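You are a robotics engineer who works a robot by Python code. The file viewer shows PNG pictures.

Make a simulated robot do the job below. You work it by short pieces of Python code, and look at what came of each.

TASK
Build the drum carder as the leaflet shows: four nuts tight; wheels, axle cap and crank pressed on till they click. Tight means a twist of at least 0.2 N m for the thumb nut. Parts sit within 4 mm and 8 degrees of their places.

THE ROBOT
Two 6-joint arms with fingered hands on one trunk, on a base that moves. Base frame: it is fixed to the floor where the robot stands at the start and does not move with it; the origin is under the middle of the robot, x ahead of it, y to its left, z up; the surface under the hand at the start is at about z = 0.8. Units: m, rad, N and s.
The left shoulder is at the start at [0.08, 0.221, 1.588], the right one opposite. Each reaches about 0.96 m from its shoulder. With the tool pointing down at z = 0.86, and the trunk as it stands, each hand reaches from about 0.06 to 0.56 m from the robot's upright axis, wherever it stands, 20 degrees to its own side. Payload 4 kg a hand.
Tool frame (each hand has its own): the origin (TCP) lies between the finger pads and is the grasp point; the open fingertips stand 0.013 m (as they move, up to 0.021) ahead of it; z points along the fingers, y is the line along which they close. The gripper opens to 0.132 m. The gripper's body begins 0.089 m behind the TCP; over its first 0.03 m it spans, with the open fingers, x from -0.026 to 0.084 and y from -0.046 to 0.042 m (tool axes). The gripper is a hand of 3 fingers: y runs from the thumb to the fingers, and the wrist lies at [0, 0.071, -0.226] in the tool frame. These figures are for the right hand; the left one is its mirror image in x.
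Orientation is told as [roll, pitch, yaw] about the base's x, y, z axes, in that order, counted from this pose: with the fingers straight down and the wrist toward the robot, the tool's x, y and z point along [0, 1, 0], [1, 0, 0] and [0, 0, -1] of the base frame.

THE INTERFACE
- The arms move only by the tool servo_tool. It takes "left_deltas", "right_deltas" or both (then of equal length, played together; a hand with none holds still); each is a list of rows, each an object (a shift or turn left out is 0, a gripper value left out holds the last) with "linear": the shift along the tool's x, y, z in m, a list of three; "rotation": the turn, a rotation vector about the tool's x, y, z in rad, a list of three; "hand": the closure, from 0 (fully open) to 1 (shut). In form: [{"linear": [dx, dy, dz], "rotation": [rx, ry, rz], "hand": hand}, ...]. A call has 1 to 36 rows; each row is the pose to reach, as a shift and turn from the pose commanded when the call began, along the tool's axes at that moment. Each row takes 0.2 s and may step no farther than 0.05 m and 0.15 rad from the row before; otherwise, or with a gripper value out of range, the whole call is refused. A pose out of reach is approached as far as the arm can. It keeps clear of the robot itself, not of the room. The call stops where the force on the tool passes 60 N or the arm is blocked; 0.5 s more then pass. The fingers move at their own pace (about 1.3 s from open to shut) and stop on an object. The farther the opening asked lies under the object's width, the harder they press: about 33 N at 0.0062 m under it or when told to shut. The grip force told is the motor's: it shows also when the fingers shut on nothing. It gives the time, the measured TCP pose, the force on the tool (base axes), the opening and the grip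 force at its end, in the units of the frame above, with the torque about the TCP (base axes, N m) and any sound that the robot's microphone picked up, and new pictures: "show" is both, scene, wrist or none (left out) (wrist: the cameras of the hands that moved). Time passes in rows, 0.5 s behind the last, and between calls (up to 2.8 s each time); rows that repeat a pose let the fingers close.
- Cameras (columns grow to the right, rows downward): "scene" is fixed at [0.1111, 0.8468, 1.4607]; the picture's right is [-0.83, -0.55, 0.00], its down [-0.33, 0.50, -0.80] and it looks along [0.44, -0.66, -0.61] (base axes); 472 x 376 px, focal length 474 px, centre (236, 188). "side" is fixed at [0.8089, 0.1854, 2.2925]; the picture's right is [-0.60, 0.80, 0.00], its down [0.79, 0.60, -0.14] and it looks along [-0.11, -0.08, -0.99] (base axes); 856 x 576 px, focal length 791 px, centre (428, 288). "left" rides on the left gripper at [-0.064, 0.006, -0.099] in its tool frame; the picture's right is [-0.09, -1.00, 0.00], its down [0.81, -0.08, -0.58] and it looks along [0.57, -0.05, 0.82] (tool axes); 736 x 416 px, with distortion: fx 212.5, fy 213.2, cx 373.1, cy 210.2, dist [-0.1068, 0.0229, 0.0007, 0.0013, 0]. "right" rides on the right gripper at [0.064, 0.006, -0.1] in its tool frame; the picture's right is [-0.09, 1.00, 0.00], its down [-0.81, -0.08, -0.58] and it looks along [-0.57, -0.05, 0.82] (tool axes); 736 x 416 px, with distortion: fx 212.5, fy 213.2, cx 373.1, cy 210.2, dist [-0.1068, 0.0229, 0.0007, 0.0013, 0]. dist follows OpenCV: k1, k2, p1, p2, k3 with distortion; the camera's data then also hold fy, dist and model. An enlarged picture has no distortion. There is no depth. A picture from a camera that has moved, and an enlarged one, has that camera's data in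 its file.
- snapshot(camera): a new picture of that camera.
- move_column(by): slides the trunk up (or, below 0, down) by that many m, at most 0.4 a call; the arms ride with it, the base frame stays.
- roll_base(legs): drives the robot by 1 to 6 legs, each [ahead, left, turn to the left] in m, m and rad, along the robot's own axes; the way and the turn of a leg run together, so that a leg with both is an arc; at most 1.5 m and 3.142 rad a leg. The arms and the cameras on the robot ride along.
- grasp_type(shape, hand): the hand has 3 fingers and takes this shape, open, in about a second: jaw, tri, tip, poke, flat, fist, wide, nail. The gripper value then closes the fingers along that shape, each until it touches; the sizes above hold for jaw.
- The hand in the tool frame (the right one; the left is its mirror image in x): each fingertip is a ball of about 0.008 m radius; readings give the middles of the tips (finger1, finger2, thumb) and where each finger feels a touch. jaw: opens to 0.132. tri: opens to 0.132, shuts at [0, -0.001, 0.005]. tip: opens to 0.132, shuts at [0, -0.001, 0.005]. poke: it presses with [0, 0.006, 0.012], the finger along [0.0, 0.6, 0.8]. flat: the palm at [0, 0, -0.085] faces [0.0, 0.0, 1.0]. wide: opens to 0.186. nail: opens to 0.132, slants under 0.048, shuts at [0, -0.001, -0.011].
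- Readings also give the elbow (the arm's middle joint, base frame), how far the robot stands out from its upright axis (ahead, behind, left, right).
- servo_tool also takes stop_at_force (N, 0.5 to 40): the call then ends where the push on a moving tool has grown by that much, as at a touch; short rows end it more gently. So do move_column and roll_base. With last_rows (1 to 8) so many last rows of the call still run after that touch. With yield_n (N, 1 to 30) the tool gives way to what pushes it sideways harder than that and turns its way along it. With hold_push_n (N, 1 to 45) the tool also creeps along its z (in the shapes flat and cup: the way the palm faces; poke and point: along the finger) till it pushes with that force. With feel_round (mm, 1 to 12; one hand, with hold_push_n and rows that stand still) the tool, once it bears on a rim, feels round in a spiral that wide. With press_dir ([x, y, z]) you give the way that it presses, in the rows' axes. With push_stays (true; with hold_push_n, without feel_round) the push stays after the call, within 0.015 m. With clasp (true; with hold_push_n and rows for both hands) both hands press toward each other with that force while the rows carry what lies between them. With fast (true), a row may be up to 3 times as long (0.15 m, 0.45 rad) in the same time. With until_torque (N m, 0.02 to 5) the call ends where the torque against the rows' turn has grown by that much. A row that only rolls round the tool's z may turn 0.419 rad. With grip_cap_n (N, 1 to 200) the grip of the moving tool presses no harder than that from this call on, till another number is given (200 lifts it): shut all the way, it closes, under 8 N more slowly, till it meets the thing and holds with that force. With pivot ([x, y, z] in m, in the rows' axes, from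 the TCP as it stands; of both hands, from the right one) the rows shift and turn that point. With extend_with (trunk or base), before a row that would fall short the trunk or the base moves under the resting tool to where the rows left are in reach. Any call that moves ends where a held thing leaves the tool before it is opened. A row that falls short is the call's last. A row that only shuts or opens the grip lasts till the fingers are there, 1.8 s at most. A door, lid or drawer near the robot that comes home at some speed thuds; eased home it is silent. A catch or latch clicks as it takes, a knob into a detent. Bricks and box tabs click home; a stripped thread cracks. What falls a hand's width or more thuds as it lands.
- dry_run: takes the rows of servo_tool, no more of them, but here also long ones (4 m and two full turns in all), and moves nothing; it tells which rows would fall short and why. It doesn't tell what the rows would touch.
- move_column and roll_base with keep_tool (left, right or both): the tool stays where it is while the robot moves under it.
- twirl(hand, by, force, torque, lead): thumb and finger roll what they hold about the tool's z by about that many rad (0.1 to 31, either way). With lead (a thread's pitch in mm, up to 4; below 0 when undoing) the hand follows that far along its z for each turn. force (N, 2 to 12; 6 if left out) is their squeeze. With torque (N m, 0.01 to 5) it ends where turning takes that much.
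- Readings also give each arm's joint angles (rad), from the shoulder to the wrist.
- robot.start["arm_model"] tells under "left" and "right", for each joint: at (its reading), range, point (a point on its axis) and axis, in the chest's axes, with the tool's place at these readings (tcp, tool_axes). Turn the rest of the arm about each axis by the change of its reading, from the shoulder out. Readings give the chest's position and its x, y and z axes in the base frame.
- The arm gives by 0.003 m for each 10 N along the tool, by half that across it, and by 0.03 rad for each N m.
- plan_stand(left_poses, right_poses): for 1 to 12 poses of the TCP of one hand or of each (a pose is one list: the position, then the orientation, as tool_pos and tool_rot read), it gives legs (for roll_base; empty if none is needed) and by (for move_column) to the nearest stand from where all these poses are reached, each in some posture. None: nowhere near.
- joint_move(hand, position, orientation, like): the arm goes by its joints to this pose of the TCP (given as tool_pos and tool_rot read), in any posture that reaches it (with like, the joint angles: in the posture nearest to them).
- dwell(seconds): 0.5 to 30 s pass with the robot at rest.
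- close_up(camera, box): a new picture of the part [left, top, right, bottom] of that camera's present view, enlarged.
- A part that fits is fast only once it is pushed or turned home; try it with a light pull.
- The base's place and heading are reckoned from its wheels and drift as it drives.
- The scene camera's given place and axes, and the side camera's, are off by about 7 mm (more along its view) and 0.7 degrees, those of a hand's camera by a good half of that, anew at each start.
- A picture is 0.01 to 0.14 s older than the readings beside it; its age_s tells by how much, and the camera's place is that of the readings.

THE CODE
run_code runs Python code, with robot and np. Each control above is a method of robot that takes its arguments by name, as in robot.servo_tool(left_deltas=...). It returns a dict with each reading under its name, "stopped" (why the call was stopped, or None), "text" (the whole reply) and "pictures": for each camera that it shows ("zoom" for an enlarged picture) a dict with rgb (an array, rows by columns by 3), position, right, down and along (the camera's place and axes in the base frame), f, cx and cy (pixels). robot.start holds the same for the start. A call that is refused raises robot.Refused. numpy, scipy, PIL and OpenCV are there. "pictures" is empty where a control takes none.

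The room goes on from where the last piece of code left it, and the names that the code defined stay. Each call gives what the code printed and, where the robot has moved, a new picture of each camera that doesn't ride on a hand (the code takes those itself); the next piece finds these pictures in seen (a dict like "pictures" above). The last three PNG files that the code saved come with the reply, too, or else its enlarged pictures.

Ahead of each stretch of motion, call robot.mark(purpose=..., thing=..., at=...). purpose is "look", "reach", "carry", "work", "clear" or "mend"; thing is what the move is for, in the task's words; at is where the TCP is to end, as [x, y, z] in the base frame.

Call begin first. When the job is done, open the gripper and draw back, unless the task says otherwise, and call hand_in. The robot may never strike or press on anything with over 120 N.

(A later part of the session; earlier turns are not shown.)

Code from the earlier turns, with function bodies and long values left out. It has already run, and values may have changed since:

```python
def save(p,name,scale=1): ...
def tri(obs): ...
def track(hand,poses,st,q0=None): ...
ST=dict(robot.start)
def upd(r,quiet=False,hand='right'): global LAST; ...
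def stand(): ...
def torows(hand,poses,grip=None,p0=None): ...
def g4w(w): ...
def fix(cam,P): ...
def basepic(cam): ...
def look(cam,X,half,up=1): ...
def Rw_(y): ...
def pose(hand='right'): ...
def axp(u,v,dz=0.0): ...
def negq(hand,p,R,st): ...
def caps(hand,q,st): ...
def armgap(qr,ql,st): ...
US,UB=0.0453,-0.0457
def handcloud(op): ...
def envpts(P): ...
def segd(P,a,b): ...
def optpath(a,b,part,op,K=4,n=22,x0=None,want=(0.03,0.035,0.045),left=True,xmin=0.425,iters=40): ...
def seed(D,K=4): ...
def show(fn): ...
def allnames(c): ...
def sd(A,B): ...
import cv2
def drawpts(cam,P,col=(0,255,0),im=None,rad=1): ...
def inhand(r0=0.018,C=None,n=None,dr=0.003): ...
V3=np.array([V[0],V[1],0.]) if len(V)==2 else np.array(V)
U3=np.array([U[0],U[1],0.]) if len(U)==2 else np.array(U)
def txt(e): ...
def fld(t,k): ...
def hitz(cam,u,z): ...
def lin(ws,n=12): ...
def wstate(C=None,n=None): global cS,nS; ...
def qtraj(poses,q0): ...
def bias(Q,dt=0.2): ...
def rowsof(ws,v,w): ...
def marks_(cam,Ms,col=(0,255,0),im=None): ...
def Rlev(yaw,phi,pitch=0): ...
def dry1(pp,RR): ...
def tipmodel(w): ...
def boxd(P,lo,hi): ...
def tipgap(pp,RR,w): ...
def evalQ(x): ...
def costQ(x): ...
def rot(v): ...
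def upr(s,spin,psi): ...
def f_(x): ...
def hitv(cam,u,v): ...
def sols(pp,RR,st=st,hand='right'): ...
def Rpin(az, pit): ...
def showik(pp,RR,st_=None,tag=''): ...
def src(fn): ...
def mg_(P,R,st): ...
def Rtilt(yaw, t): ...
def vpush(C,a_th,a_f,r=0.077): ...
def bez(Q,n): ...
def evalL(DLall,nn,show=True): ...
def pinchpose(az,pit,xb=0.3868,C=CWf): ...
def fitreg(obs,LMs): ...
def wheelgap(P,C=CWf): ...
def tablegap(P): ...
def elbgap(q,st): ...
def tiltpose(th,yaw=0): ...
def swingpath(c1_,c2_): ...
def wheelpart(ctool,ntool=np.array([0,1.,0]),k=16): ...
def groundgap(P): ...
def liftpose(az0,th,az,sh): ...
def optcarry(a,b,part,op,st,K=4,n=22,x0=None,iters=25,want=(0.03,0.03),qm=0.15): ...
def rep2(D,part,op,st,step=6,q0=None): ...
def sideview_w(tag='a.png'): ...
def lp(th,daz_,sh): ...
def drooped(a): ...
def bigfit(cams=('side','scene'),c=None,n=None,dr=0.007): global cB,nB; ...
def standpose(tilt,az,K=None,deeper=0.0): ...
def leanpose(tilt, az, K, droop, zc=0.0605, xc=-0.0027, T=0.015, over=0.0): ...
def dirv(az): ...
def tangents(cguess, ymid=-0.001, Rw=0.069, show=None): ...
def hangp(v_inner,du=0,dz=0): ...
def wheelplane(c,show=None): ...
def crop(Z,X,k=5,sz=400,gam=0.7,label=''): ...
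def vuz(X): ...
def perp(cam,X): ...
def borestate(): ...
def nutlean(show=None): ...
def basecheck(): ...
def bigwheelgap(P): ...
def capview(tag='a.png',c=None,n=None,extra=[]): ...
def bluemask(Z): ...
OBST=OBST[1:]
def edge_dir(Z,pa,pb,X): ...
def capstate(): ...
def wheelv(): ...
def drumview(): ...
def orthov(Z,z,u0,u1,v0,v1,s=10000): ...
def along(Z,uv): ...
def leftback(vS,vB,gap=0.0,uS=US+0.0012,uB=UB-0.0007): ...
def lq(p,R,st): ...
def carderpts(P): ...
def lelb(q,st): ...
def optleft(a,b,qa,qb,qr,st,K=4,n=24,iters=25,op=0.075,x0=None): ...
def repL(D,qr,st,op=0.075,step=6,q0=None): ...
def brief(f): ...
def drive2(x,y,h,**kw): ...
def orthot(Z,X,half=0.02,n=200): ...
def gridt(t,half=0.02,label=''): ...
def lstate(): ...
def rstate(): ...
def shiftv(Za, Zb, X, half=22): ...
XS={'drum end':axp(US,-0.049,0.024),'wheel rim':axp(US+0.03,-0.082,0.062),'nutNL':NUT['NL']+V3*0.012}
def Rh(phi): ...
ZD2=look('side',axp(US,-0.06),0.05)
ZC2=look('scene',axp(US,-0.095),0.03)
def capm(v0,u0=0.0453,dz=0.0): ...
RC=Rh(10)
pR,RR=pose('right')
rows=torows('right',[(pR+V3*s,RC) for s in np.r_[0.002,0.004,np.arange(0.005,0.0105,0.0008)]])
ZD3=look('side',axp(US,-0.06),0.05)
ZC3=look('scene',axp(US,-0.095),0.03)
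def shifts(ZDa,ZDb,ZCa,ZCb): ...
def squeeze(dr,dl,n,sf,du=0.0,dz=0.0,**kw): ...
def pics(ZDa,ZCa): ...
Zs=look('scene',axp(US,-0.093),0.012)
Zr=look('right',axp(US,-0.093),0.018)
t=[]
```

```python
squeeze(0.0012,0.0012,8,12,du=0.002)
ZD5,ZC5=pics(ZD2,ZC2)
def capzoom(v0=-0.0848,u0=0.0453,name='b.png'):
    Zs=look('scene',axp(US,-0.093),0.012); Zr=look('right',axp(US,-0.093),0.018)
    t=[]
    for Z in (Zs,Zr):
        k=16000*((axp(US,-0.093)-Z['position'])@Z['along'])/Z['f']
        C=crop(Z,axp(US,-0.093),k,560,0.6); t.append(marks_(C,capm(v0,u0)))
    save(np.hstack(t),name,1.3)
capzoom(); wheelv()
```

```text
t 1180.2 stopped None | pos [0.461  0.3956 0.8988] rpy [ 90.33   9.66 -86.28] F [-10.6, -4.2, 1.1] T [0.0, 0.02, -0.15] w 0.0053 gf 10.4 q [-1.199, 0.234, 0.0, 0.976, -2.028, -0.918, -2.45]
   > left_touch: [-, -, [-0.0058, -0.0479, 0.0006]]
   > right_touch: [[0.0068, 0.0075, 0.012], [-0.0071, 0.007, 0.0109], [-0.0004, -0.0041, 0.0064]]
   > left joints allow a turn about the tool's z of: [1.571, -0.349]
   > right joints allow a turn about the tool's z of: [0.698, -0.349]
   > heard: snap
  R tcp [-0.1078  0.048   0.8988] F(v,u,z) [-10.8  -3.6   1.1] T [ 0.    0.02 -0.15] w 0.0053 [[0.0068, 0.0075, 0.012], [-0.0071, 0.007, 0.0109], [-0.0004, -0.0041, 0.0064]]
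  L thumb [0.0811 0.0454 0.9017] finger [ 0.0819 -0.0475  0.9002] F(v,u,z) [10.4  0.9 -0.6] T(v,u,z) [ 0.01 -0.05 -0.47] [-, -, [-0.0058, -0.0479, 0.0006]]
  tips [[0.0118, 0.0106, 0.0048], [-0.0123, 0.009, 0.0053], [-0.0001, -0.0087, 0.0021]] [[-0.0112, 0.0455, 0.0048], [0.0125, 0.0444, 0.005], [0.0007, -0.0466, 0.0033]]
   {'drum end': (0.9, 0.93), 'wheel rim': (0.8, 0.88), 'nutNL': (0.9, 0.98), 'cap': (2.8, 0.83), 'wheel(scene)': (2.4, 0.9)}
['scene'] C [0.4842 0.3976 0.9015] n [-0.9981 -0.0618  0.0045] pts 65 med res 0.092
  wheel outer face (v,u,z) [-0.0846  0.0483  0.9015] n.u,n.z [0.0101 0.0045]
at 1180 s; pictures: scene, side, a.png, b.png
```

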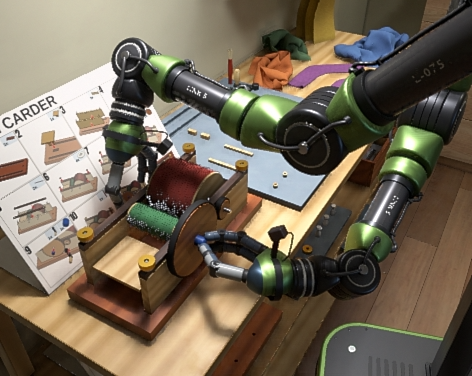

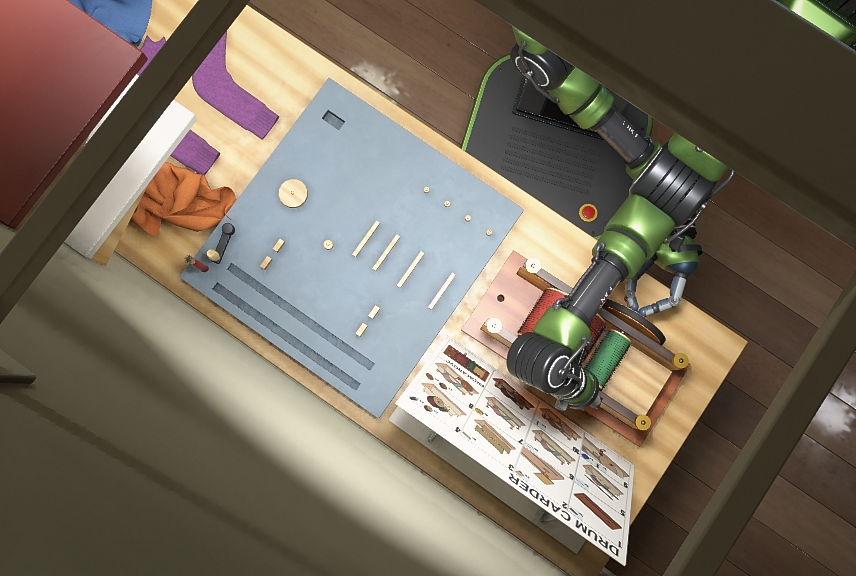

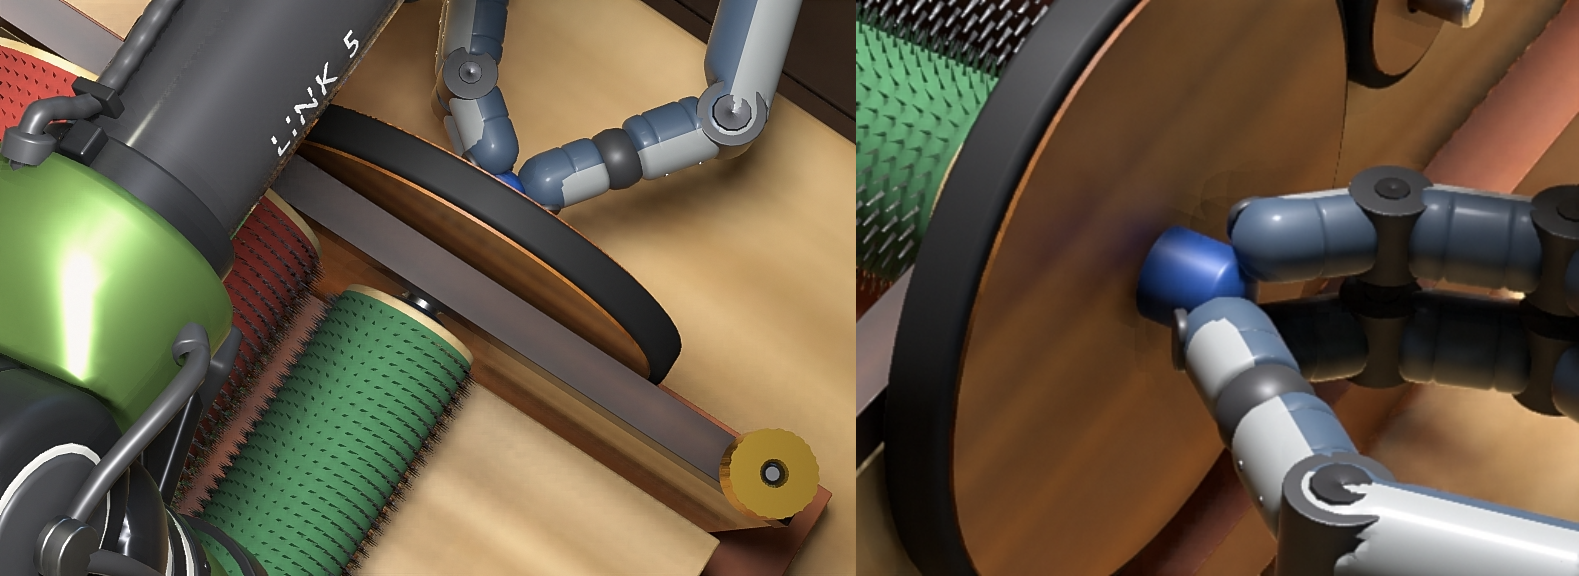

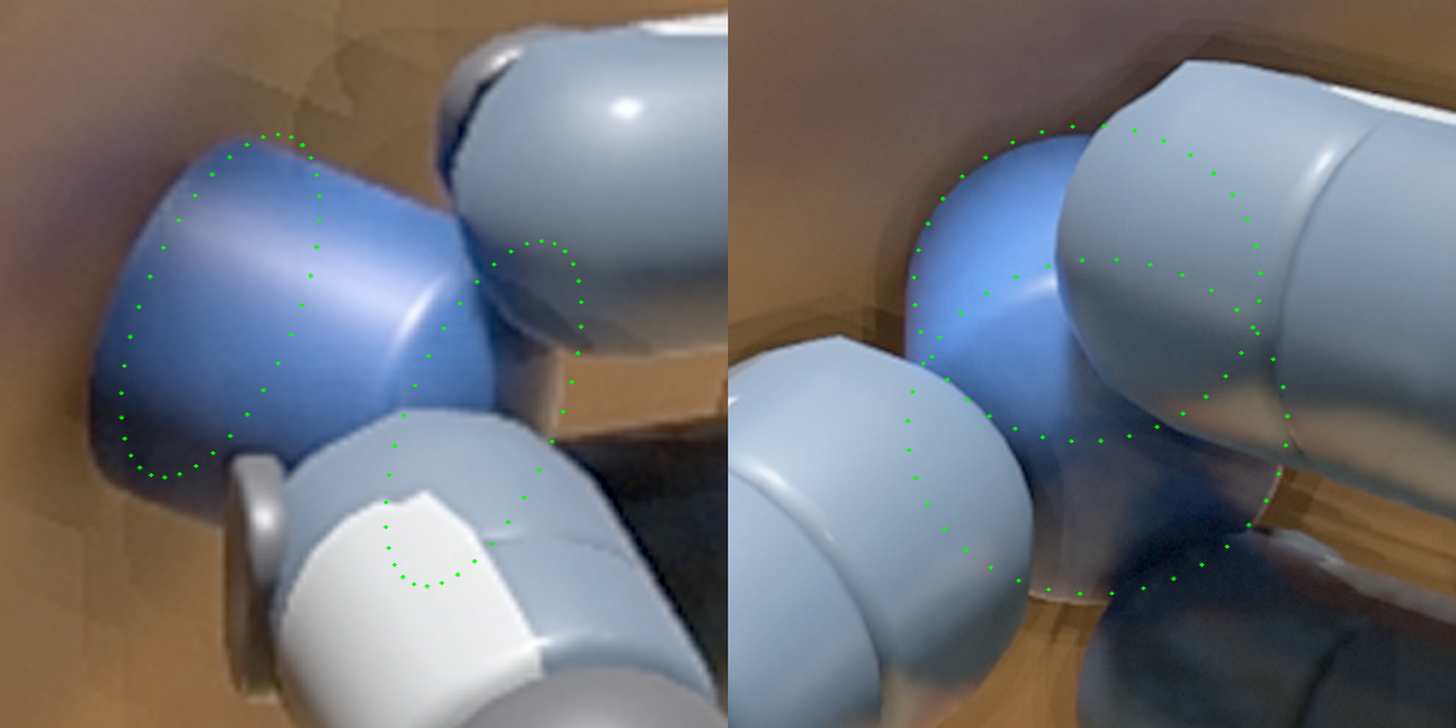

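```python
pR,RR=pose('right'); pL,RL=pose('left')
robot.mark(purpose='work',thing='axle cap',at=[float(x) for x in axp(0.0478,-0.1005)])
# unload both together, opening the right fingers as the load goes
n=5
rr=[{'linear':[float(x) for x in RR.T@((-V3*0.0045-U3*0.0012)*(i+1)/n)],'hand':float([0.975,0.975,0.975,0.9,g4w(0.024)][i])} for i in range(n)]
ll=[{'linear':[float(x) for x in RL.T@(V3*0.007*(i+1)/n)]} for i in range(n)]
upd(robot.servo_tool(right_deltas=rr,left_deltas=ll)); rstate(); lstate()
ZD6,ZC6=pics(ZD2,ZC2); capzoom(); wheelv()
```

```text
t 1181.8 stopped None | pos [0.4599 0.395  0.8986] rpy [ 90.24   9.71 -85.93] F [-0.2, -0.7, 0.2] T [0.02, -0.02, 0.0] w 0.0236 gf 0.0 q [-1.199, 0.23, 0.0, 0.977, -2.03, -0.915, -2.447]
   > left joints allow a turn about the tool's z of: [1.571, -0.349]
   > right joints allow a turn about the tool's z of: [0.698, -0.349]
  R tcp [-0.109   0.0474  0.8986] F(v,u,z) [-0.2 -0.7  0.2] T [ 0.02 -0.02  0.  ] w 0.0236 
  L thumb [0.0842 0.0461 0.9007] finger [ 0.0864 -0.0468  0.8991] F(v,u,z) [0.  0.2 1.2] T(v,u,z) [-0.01  0.    0.01] 
   {'drum end': (0.9, 0.95), 'wheel rim': (1.0, 0.85), 'nutNL': (0.8, 0.98), 'cap': (2.9, 0.87), 'wheel(scene)': (1.8, 0.93)}
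['scene'] C [0.4841 0.3974 0.9017] n [-0.9977 -0.0665  0.0084] pts 62 med res 0.062
  wheel outer face (v,u,z) [-0.0847  0.0481  0.9017] n.u,n.z [0.0054 0.0084]
at 1182 s; pictures: scene, side, a.png, b.png
```

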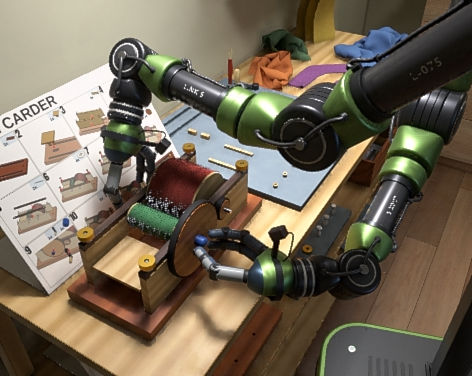

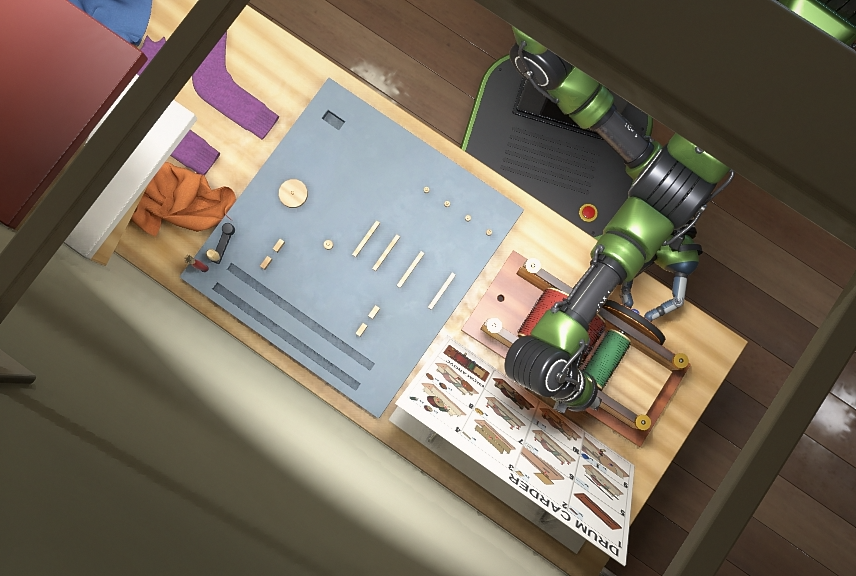

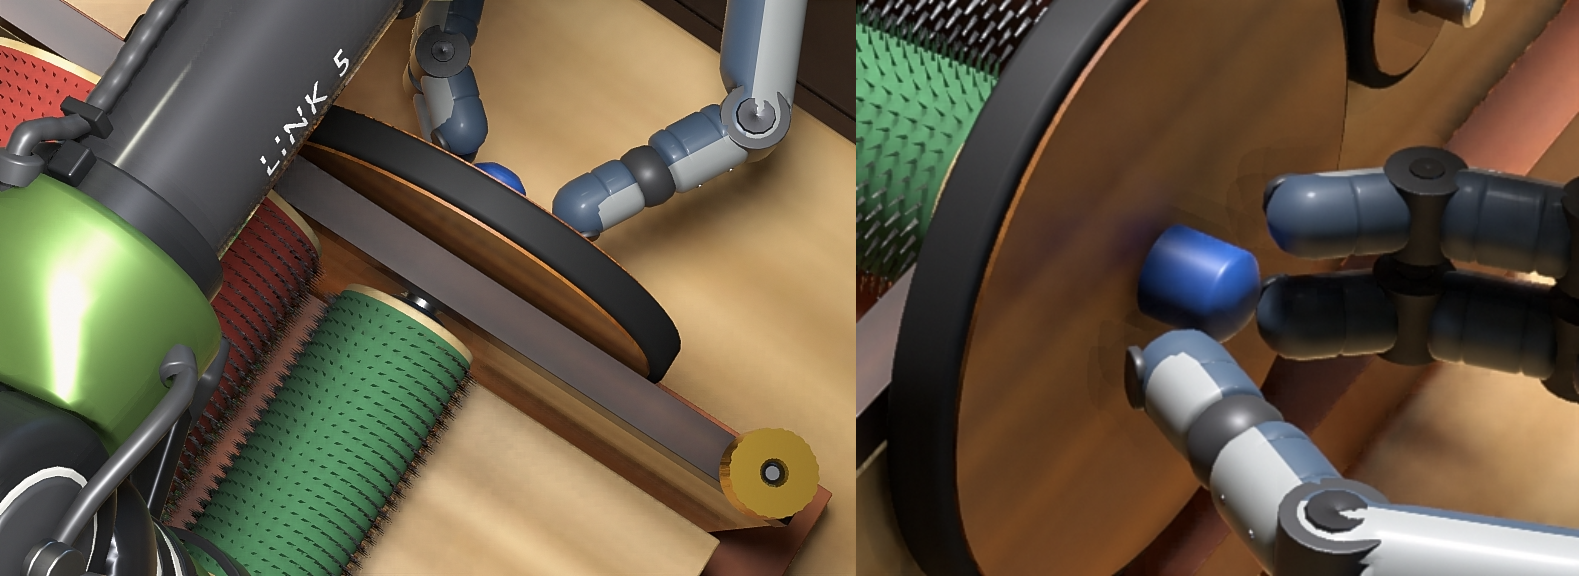

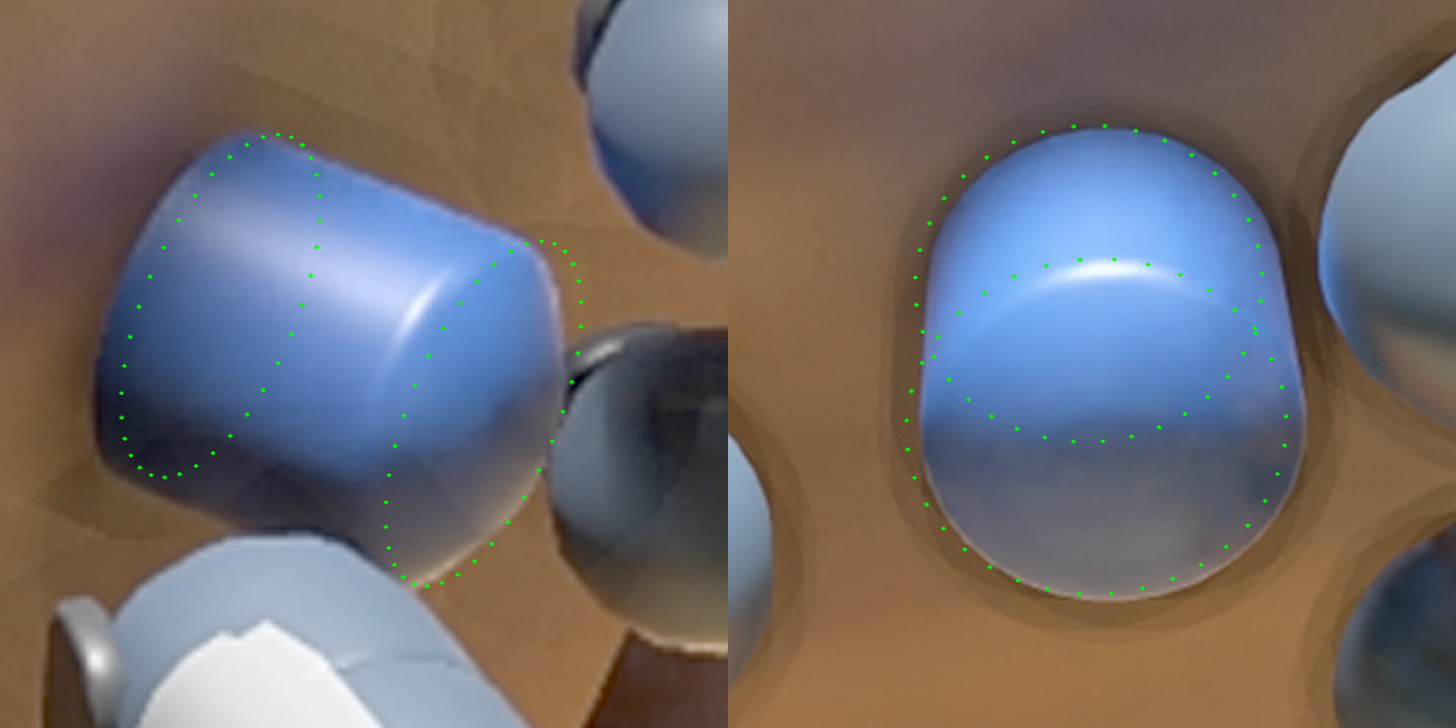

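```python
pR,RR=pose('right')
pG=axp(0.0472,-0.1012,0.0)
rows=torows('right',[(pR+(pG-pR)*s,RC) for s in (0.25,0.6,0.9,1)],[g4w(0.024),g4w(0.024),g4w(0.02),g4w(0.016)])
rows+= [dict(rows[-1],hand=1.0)]
upd(robot.servo_tool(right_deltas=rows,grip_cap_n=8)); rstate()
ZD7=look('side',axp(US,-0.06),0.05); ZC7=look('scene',axp(US,-0.095),0.03)
pR,RR=pose('right')
rows=[{'linear':[float(x) for x in RR.T@(-V3*s)]} for s in np.arange(0.0007,0.0043,0.0007)]
upd(robot.servo_tool(right_deltas=rows,stop_at_force=3)); rstate()
ZD8,ZC8=pics(ZD7,ZC7)
```

```text
t 1184.4 stopped None | pos [0.468  0.3963 0.8994] rpy [ 89.98  10.08 -86.12] F [-0.2, -0.1, 0.3] T [-0.01, -0.01, 0.0] w 0.0117 gf 5.3 q [-1.182, 0.229, 0.0, 0.988, -2.039, -0.897, -2.436]
   > right_touch: [[0.0074, 0.008, 0.0033], [-0.0076, 0.0077, 0.004], [-0.0007, -0.0056, 0.0034]]
   > right joints allow a turn about the tool's z of: [0.698, -0.349]
  R tcp [-0.1008  0.0481  0.8994] F(v,u,z) [-0.2 -0.1  0.3] T [-0.01 -0.01  0.  ] w 0.0117 [[0.0074, 0.008, 0.0033], [-0.0076, 0.0077, 0.004], [-0.0007, -0.0056, 0.0034]]
t 1185.8 stopped None | pos [0.4651 0.3969 0.9001] rpy [ 89.96  10.15 -86.2 ] F [2.0, 0.1, 0.5] T [-0.04, 0.0, -0.01] w 0.01 gf 8.2 q [-1.189, 0.229, 0.0, 0.988, -2.032, -0.904, -2.442]
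   > right_touch: [[0.0081, 0.0081, 0.005], [-0.0067, 0.0076, 0.0042], [-0.0004, -0.0055, 0.0033]]
   > right joints allow a turn about the tool's z of: [0.698, -0.349]
  R tcp [-0.1036  0.0489  0.9001] F(v,u,z) [ 2.  -0.   0.5] T [-0.04  0.   -0.01] w 0.01 [[0.0081, 0.0081, 0.005], [-0.0067, 0.0076, 0.0042], [-0.0004, -0.0055, 0.0033]]
   {'drum end': (-2.4, 0.79), 'wheel rim': (-2.5, 0.98), 'nutNL': (-0.2, 0.99), 'cap': (-2.6, 1.0), 'wheel(scene)': (-2.5, 0.99)}
at 1186 s; pictures: scene, side, a.png
```

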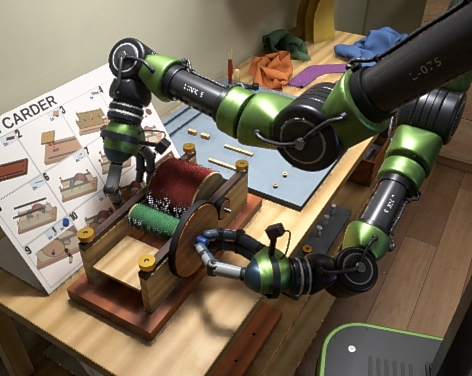

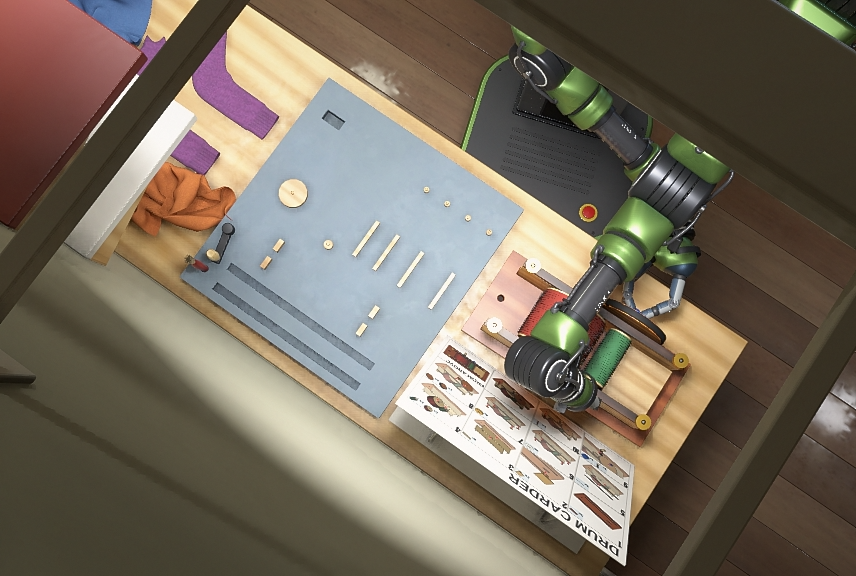

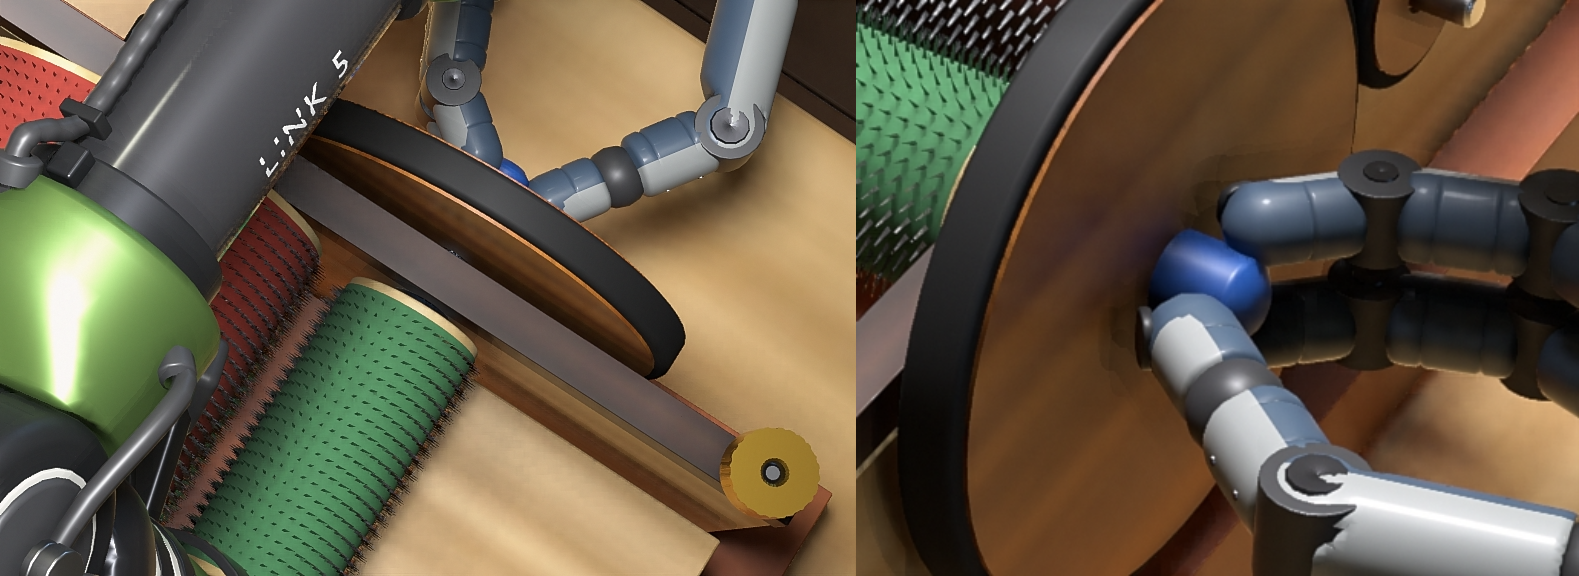

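```python
for f in [optcarry,rep2,armgap,caps,elbgap,groundgap,tablegap,envpts]: brief(f)
XC=np.array([0.82,-0.287,0.835])
Za=look('side',XC,0.05); Zb=look('scene',XC,0.06)
save(np.hstack([Za['rgb'],cv2.resize(Zb['rgb'],(723,576))]),'a.png',1)
```

```text
ll_function_ex 0 [] negq + NULL 'right' build_list b list_extend st list_append call_intrinsic_1:INTRINSIC_LIST_TO_TUPLE call_function_ex 0 [] =>qb, qa; build_list (0, 1, 3, 4, 5, 6) list_extend =>idx; np .linspace + NULL|self 0 1 n call3 =>t; np .concatenate + NULL|self 0 build_list 3 * np .linspace + NULL|self 0 1 K call3 1 build_list 3 * build_list call1 =>kn; kn build_tuple <code object <lambda> at 0x7f4050426670, make_function set_function_attribute:closure =>Bm; np .array + NULL|self range + NULL K 2 + call1 get_iter i build_list get_iter for_iter:to L2 =>i; kn i 1 + i 4 + binary_slice .mean + NULL|self call0 list_append jump_backward:to L1 end_for =>i; call1 =>gre, qa; qb, qa - gre None None build_slice None build_tuple [] * + =>C0; Bm t call1 =>B; np .vstack + NULL|self handcloud + NULL op call1 None None 5 build_slice [] part build_list call1 =>HC; part .mean + NULL|self 0 call1 =>cen; C0 K idx build_tuple <code object Qof at 0x7f405046dcf0, file make_function set_function_attribute:closure =>Qof; B HC Qof cen idx qm st t want build_tuple <code object terms at 0x55a459597550, fi make_function set_function_attribute:closure =>terms; least_squares + NULL terms x0 pop_jump_if_not_none:to L3 np .zeros + NULL|self K 6 * call1 jump_forward:to L4 x0 iters 0.1 ('max_nfev', 'x_scale') call_kw =>s; Qof s .x Bm np .linspace + NULL|self 0 1 80 call3 call1 call2 get_iter q build_list get_iter for_iter:to L6 =>q; fkw + NULL 'right' q st call3 list_append jump_backward:to L5 end_for =>D; =>q; a 0 [] D 0 [] 0 [] - b 0 [] D -1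 [] 0 [] - =>eb; =>ea; rv + NULL D 0 [] 1 [] a 1 [] call2 rv + NULL D -1 [] 1 [] b 1 [] call2 =>rb; =>ra; print + NULL 'cost' round + NULL s .cost 3 call2 call2 zip + NULL D np .linspace + NULL|self 0 1 80 call3 call2 get_iter p R t build_list get_iter for_iter:to L8 unpack_sequence unpack_sequence =>p; =>R; =>t; p ea 1 t - * + eb t * + R Rot .from_rotvec + NULL|self ra 1 t - * rb t * + call1 .as_matrix + NULL|self call0 @ build_tuple list_append jump_backward:to L7 end_for =>t; =>R; =>p; s .x build_tuple return_value =>i; reraise =>q; reraise =>t; =>R; =>p; reraise
rep2 (D, part, op, st, step=6, q0=None) 
   track + NULL 'right' D, st q0 pop_jump_if_none:to L1 q0 jump_forward:to L2 negq + NULL 'right' build_list D 0 [] list_extend st list_append call_intrinsic_1:INTRINSIC_LIST_TO_TUPLE call_function_ex 0 [] call4 unpack_sequence =>m, Q; print + NULL 'margin' round + NULL m 2 call2 call2 handcloud + NULL op call1 =>HC; list + NULL range + NULL 0 len + NULL D call1 step call3 call1 len + NULL D call1 1 - build_list + get_iter for_iter:to L6 =>i; D, i [] unpack_sequence =>p, R; p, part R .T @ + =>P, p; HC, R .T @ + =>H; caps + NULL 'right' Q, i [] st call3 =>c; np .vstack + NULL|self np .linspace + NULL|self 0 1 6 call3 get_iter t build_list get_iter for_iter:to L5 =>t, c; 'fore' [] 0 [] c 'fore' [] 1 [] c 'fore' [] 0 [] - t * + list_append jump_backward:to L4 end_for =>t; call1 =>arm; print + NULL i np .round + NULL|self p 3 call2 'z' np .round + NULL|self R None None build_slice 2 build_tuple [] 2 call2 'y_z %.2f' R (2, 1) [] % 'part %.3f %.3f' groundgap + NULL P call1 .min + NULL|self call0 envpts + NULL P call1 1 [] .min + NULL|self call0 build_tuple % 'hand %.3f %.3f' groundgap + NULL H call1 .min + NULL|self call0 envpts + NULL H call1 1 [] .min + NULL|self call0 build_tuple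 % 'arm %.2f' envpts + NULL arm call1 1 [] .min + NULL|self call0 0.07 - % 'elb %.3f' elbgap + NULL Q, i [] st call2 % np .round + NULL|self Q, i [] build_list (0, 1, 3, 4, 5, 6) list_extend [] 2 call2 call10 jump_backward:to L3 end_for return_const:None =>t; reraise
armgap (qr, ql, st) 
   make_cell:B caps + NULL 'right' qr, st call3 caps + NULL 'left' ql, st call3 =>A; =>B; min + NULL B build_tuple <code object <genexpr> at 0x7f4052fbf3f0 make_function set_function_attribute:closure A .items + NULL|self call0 get_iter call0 call1 return_value
caps (hand, q, st) 
   make_cell:R make_cell:p fk + NULL hand, q True call3 unpack_sequence =>p; =>R; =>pts, pts; 1 [] pts 3 [] pts 5 [] build_tuple get_iter x build_list get_iter for_iter:to L2 =>x; chest2w + NULL x np .eye + NULL|self 3 call1 st call3 0 [] list_append jump_backward:to L1 end_for =>P; =>x; chest2w + NULL p R st call3 unpack_sequence =>p; =>R; hand 'right' bool(==) pop_jump_if_false:to L3 1 jump_forward:to L4 -1 =>sx; R p build_tuple <code object <lambda> at 0x7f405041c360, make_function set_function_attribute:closure =>T; P 0 [] P 1 [] 0.07 build_tuple P 1 [] P 2 [] 0.055 build_tuple P 1 [] P 1 [] 0.08 build_tuple P 2 [] P 2 [] 0.075 build_tuple P 2 [] T 0 0 -0.11 call3 0.048 build_tuple T 0 0 -0.11 call3 T sx 0.07 * 0 -0.105 call3 0.022 build_tuple T 0 -0.07 -0.03 call3 T 0 0.07 -0.03 call3 0.035 build_tuple ('upper', 'fore', 'elbow', 'wrist', 'han build_const_key_map return_value =>x; reraise
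elbgap (q, st) 
   caps + NULL 'right' q, st call3 =>c; Rz + NULL st 2 [] call1 .T c 'elbow' [] 0 [] np .array + NULL|self st 0 [] st 1 [] 0 build_list call1 - @ =>e; float + NULL boxd + NULL e None [] np .array + NULL|self build_list (-0.3, -0.115, 0) list_extend call1 np .array + NULL|self build_list (-0.06, 0.115, 2) list_extend call1 call3 0 [] call1 0.08 - return_value
groundgap (P) 
   P None None build_slice 0 build_tuple [] 0.047 P None None build_slice 1 build_tuple [] * + =>xe; np .c_ xe, P None None build_slice 1 build_tuple [] P None None build_slice 2 build_tuple [] build_tuple [] =>Q; np .minimum + NULL|self boxd + NULL Q np .array + NULL|self build_list (0.389, -1, 0.74) list_extend call1 np .array + NULL|self build_list (1, 0.65, 0.8) list_extend call1 call3 boxd + NULL Q np .array + NULL|self build_list (0.4237, -0.336, 0.74) list_extend call1 np .array + NULL|self build_list (0.9, 0.125, 0.8172) list_extend call1 call3 call2 =>g; np .minimum + NULL|self g boxd + NULL Q np .array + NULL|self build_list (0.6, -0.085, 0.74) list_extend call1 np .array + NULL|self build_list (0.9, 0.125, 0.83) list_extend call1 call3 call2 =>g; OBST get_iter for_iter:to L2 unpack_sequence =>c, r_; =>zt; np .stack + NULL|self np .linalg .norm + NULL|self P None None build_slice None 2 build_slice build_tuple [] c - 1 ('axis',) call_kw r_ - P None None build_slice 2 build_tuple [] zt - build_list 1 call2 =>d; np .minimum + NULL|self g np .linalg .norm + NULL|self np .maximum + NULL|self d 0 call2 1 ('axis',) call_kw np .minimum + NULL|self d .max + NULL|self 1 call1 0 call2 + call2 =>g; jump_backward:to L1 end_for g return_value
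tablegap (P) 
   boxd + NULL np .c_ P None None build_slice 0 build_tuple [] 0.047 P None None build_slice 1 build_tuple [] * + P None None build_slice 1 build_tuple [] P None None build_slice 2 build_tuple [] build_tuple [] np .array + NULL|self build_list (0.389, -1, 0.74) list_extend call1 np .array + NULL|self build_list (1, 0.65, 0.8) list_extend call1 call3 return_value
envpts (P) 
   make_cell:P make_cell:u make_cell:v P None None build_slice 2 build_tuple [] np .where + NULL|self P None None build_slice 0 build_tuple [] 0.36 > np .where + NULL|self P None None build_slice 1 build_tuple [] 0.15 < 0.8172 0.024 np .clip + NULL|self P None None build_slice 0 build_tuple [] 0.4 - 0.03 / 0 1 call3 * + 0.805 call3 0.0 call3 - =>g; P cb + NULL 0 0 0 call3 - =>d, d; V @ =>v; d U @ =>u; P u v build_tuple <code object box at 0x55a4595b5ca0, file make_function set_function_attribute:closure =>box; np .minimum .reduce + NULL|self box -0.09 0.09 -0.195 0.195 0.8246 call5 box -0.076 0.076 -0.166 0.166 0.934 call5 box -0.055 0.055 -0.112 0.02 0.966 call5 build_list call1 =>c; US UB build_tuple get_iter for_iter:to L2 =>uu; np .minimum + NULL|self c np .linalg .norm + NULL|self np .stack + NULL|self np .maximum + NULL|self np .maximum + NULL|self -0.098 v - v call2 0 call2 np .maximum + NULL|self np .hypot + NULL|self u uu - P None None build_slice 2 build_tuple [] 0.8993 - call2 0.004 - 0 call2 build_list 1 call2 1 ('axis',) call_kw call2 =>c; jump_backward:to L1 end_for g, c build_tuple return_value
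at 1186 s; pictures: a.png
```

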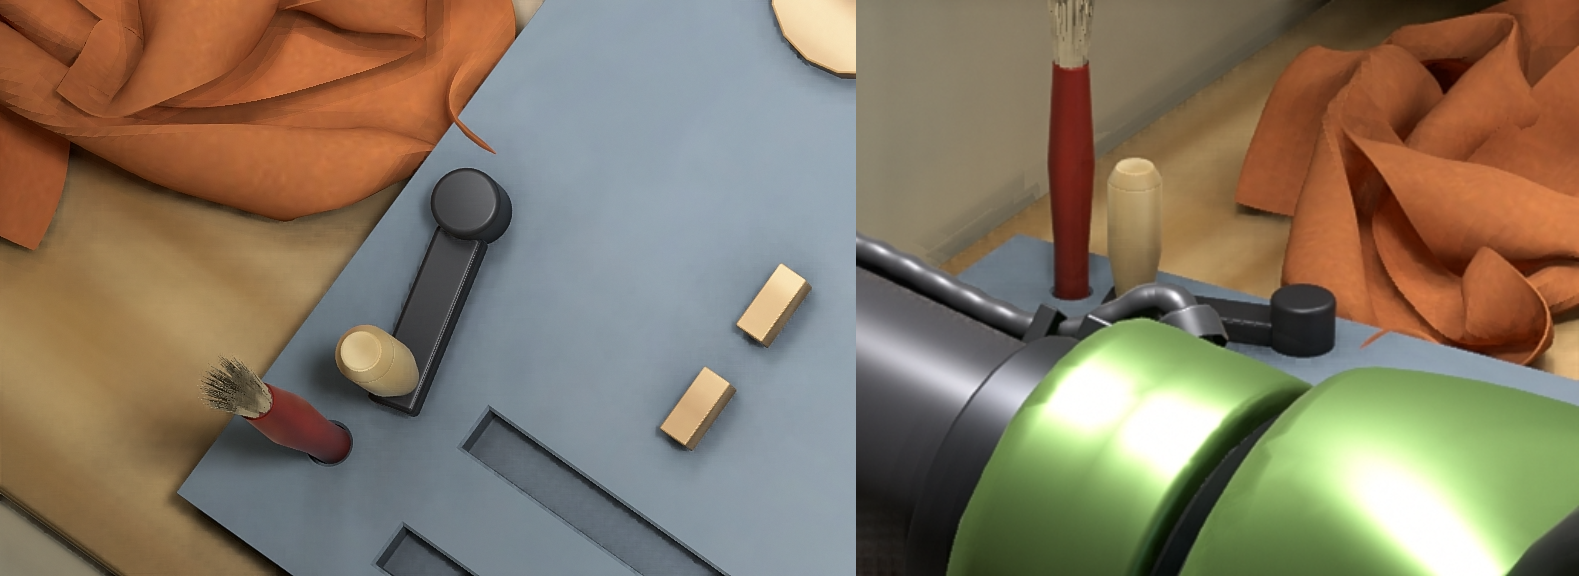

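```python
brief(tri); brief(hitz); brief(negq); brief(track)
Za=look('side',XC+np.array([0.01,0,0.01]),0.04); Zb=look('scene',XC+np.array([0.02,0,0.02]),0.045)
def orth2(Z,X,half,n=600):
    t=orthot(Z,X,half,n)[::-1].copy()
    t=np.clip(255*(t/255.)**0.6,0,255).astype(np.uint8).copy()
    for gx in np.arange(np.ceil((X[0]-half)*100)/100,X[0]+half,0.01):
        c=int((gx-X[0]+half)/(2*half)*(n-1)); cv2.line(t,(c,n-8),(c,n),(255,255,0),1); cv2.putText(t,'%d'%round(gx*100),(c-8,n-10),0,0.35,(255,255,0),1)
    for gy in np.arange(np.ceil((X[1]-half)*100)/100,X[1]+half,0.01):
        r=n-1-int((gy-X[1]+half)/(2*half)*(n-1)); cv2.line(t,(0,r),(8,r),(255,255,0),1); cv2.putText(t,'%d'%round(gy*100),(10,r+4),0,0.35,(255,255,0),1)
    return t
save(np.hstack([orth2(Za,np.array([0.825,-0.295,0.8346]),0.06),orth2(Za,np.array([0.825,-0.295,0.8235]),0.06)]),'a.png',1.3)
save(np.clip(255*(Zb['rgb']/255.)**0.6,0,255).astype(np.uint8),'b.png',2.5)
```

```text
tri (obs) 
   np .zeros + NULL|self (3, 3) call1 =>A; np .zeros + NULL|self 3 call1 =>b; obs get_iter for_iter:to L2 unpack_sequence =>p, u; =>v; ray + NULL p, u v call3 =>d; np .eye + NULL|self 3 call1 np .outer + NULL|self d, d call2 - =>M, A; M += =>A, b; M, p 'position' [] @ += =>b; jump_backward:to L1 end_for np .linalg .solve + NULL|self A, b call2 =>X; X, obs get_iter p u v build_list get_iter for_iter:to L4 unpack_sequence =>p, u; =>v; float + NULL np .linalg .norm + NULL|self np .cross + NULL|self X, p 'position' [] - ray + NULL p, u v call3 call2 call1 call1 list_append jump_backward:to L3 end_for =>v; =>u; =>p; build_tuple return_value =>v; =>u; =>p; reraise
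hitz (cam, u, z) 
   np .array + NULL|self cam 'along' [] call1 u 0 [] cam 'cx' [] - cam 'f' [] / np .array + NULL|self cam 'right' [] call1 * + u 1 [] cam 'cy' [] - cam .get + NULL|self 'fy' cam 'f' [] call2 / np .array + NULL|self cam 'down' [] call1 * + =>d; np .array + NULL|self cam 'position' [] call1 =>o, o; d, z o 2 [] - * d 2 [] / + return_value
negq (hand, p, R, st) 
   ik + NULL hand, p R, st call4 get_iter a build_list get_iter for_iter:to L4 =>a, a; 0 [] pop_jump_if_not_none:to L2 jump_backward:to L1 a 0 [] 5 [] 0 bool(<) pop_jump_if_true:to L3 jump_backward:to L1 a list_append jump_backward:to L1 end_for =>s; =>a; s to_bool pop_jump_if_false:to L5 s 0 [] return_value None return_value =>a; reraise
track (hand, poses, st, q0=None) 
   make_cell:q build_list =>res; poses get_iter p R build_list get_iter for_iter:to L2 unpack_sequence =>p, R; ik + NULL hand, p R, st call4 list_append jump_backward:to L1 end_for =>sols; =>p; =>R; any + NULL <code object <genexpr> at 0x7f405293f030 make_function sols get_iter call0 call1 to_bool pop_jump_if_false:to L3 min + NULL <code object <genexpr> at 0x7f4063689240 make_function sols get_iter call0 call1 None build_tuple return_value q0 pop_jump_if_none:to L4 q0 build_list jump_forward:to L7 sols 0 [] get_iter s build_list get_iter for_iter:to L6 =>s, s; 0 [] list_append jump_backward:to L5 end_for =>s; =>starts; starts get_iter for_iter:to L13 =>qs; np .array + NULL|self qs float call2 =>q; 9 =>mg; build_list =>Q; sols get_iter for_iter:to L12 =>s; s get_iter a build_list get_iter for_iter:to L11 =>a; q wrap + NULL a 0 [] q - call1 + list_append jump_backward:to L10 end_for =>c; =>a; min + NULL c q build_tuple <code object <lambda> at 0x7f40529357d0, make_function set_function_attribute:closure ('key',) call_kw =>q; min + NULL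 mg qmargin + NULL q call1 0.721 s 0 [] 2 [] - 10 * abs + NULL q 5 [] call1 1.5 * call4 =>mg, Q; .append + NULL|self q call1 jump_backward:to L9 end_for res .append + NULL|self mg np .array + NULL|self Q call1 build_tuple call1 jump_backward:to L8 end_for max + NULL res <code object <lambda> at 0x7f405299b590, make_function ('key',) call_kw return_value =>R; =>p; reraise =>s; reraise =>a; reraise
at 1186 s; pictures: a.png, b.png
```

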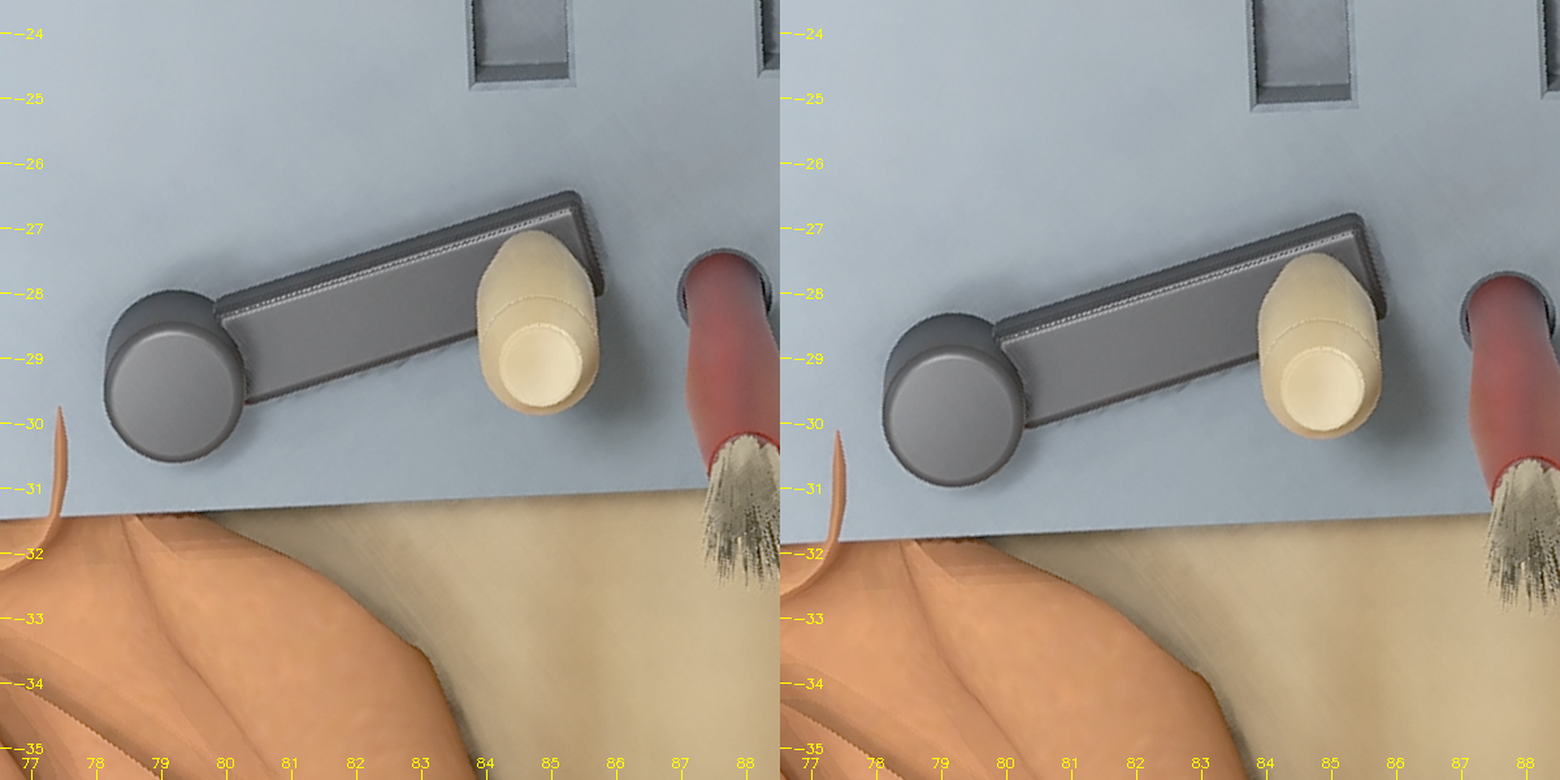

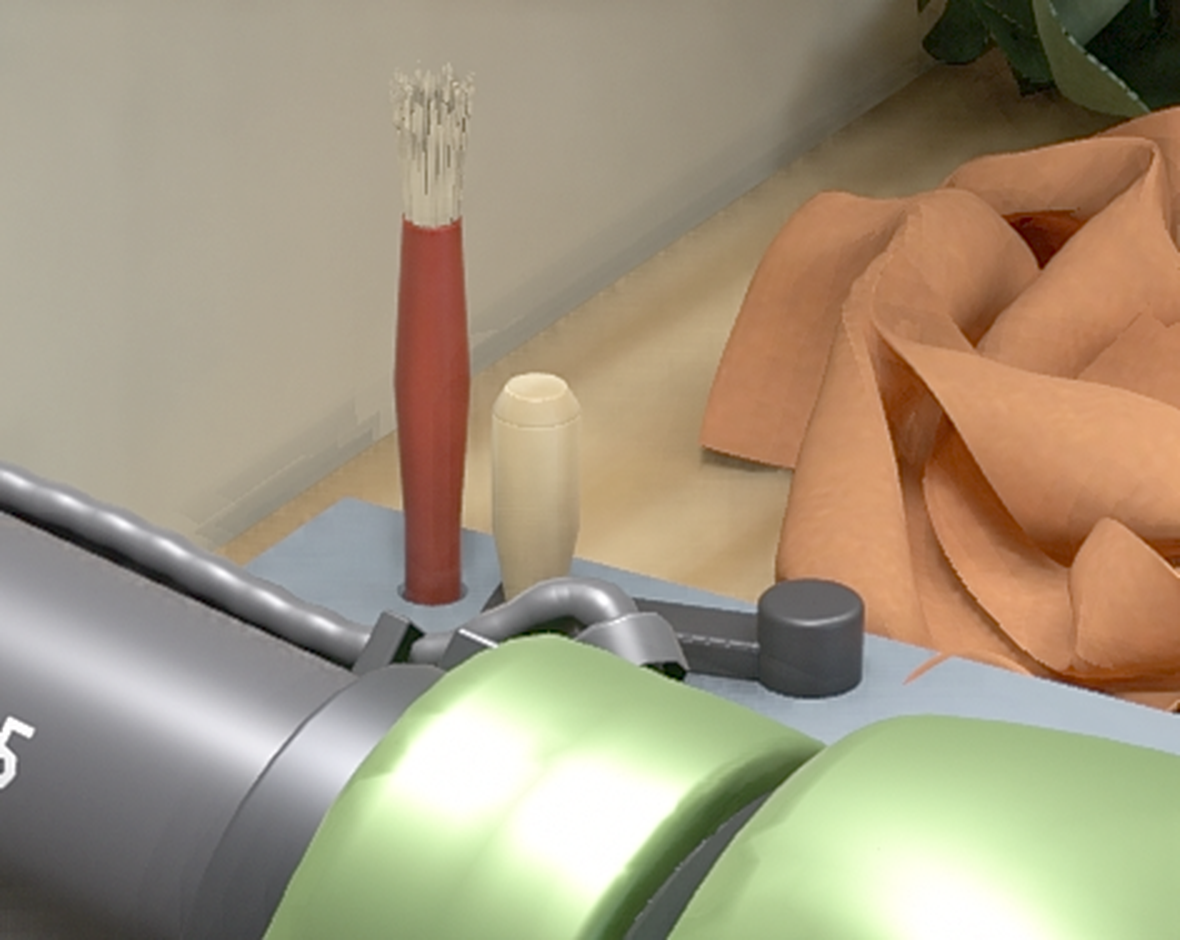

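```python
st=stand(); ql=np.array(ST['left_joint angles']); print(st, ql)
HUB=np.array([0.792,-0.295,0.8346])
for yaw in (97,107,117,127):
    R_=Rw_(yaw); print('yaw',yaw)
    for dz in (0,0.06): showik(HUB+np.array([0,0,-0.002+dz]),R_)
for phi in (10,0,-10,-20):
    print('phi',phi)
    for v in (-0.14,-0.099):
        showik(axp(UB+0.002,v),Rh(phi)); q=negq('right',axp(UB+0.002,v),Rh(phi),st)
        if q is not None: print('   ',armgap(q[0],ql,st), round(elbgap(q[0],st),3))
print(OBST)
```

```text
(np.float64(0.08189853743585071), np.float64(0.06396916989208522), np.float64(0.3628933324273231), 1.399) [-0.365  0.641  0.     1.068 -0.703 -1.819 -1.478]
yaw 97
 [([0.56, 0.51, 1.07, -0.67, -1.38, -1.83], 0.63)]
 [([0.56, 0.51, 1.25, -0.66, -1.52, -1.94], 0.49)]
yaw 107
 [([0.57, 0.47, 1.13, -0.63, -1.29, -1.99], 0.72)]
 [([0.57, 0.47, 1.3, -0.61, -1.43, -2.1], 0.58)]
yaw 117
 [([0.58, 0.44, 1.18, -0.56, -1.2, -2.17], 0.81)]
 [([0.58, 0.44, 1.35, -0.53, -1.34, -2.26], 0.66)]
yaw 127
 [([0.6, 0.41, 1.23, -0.47, -1.11, -2.36], 0.64)]
 [([0.6, 0.42, 1.39, -0.44, -1.27, -2.44], 0.56)]
phi 10
 [([-1.27, -0.07, 1.34, -1.94, -0.95, -2.55], 0.45)]
    (0.054, 'cam', 'elbow') 0.092
 [([-1.14, -0.06, 1.33, -2.02, -0.84, -2.49], 0.51)]
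    (0.059, 'cam', 'elbow') 0.093
phi 0
 [([-1.27, -0.08, 1.39, -1.79, -0.89, -2.81], 0.19)]
    (0.052, 'cam', 'elbow') 0.094
 [([-1.14, -0.07, 1.38, -1.84, -0.77, -2.77], 0.23)]
    (0.057, 'cam', 'elbow') 0.094
phi -10
 [([-1.27, -0.09, 1.44, -1.61, -0.86, -3.08], -0.08)]
    (0.053, 'cam', 'elbow') 0.095
 [([-1.14, -0.08, 1.43, -1.64, -0.74, -3.07], -0.07)]
    (0.058, 'cam', 'elbow') 0.095
phi -20
 [([-1.27, -0.09, 1.48, -1.43, -0.87, 2.92], 0.08)]
    (0.057, 'cam', 'elbow') 0.095
 [([-1.14, -0.08, 1.47, -1.44, -0.75, 2.9], 0.1)]
    (0.062, 'cam', 'elbow') 0.095
[(array([ 0.6634, -0.2434]), 0.028, 0.836), (array([ 0.7  , -0.128]), 0.009, 0.836), (array([0.49692335, 0.0975637 ]), 0.006, 0.83), (array([0.49921741, 0.04969306]), 0.006, 0.83), (array([0.50134011, 0.00150005]), 0.006, 0.83), (array([ 0.50343402, -0.04624175]), 0.006, 0.83)]
at 1186 s; pictures: none, as the robot has not moved
```

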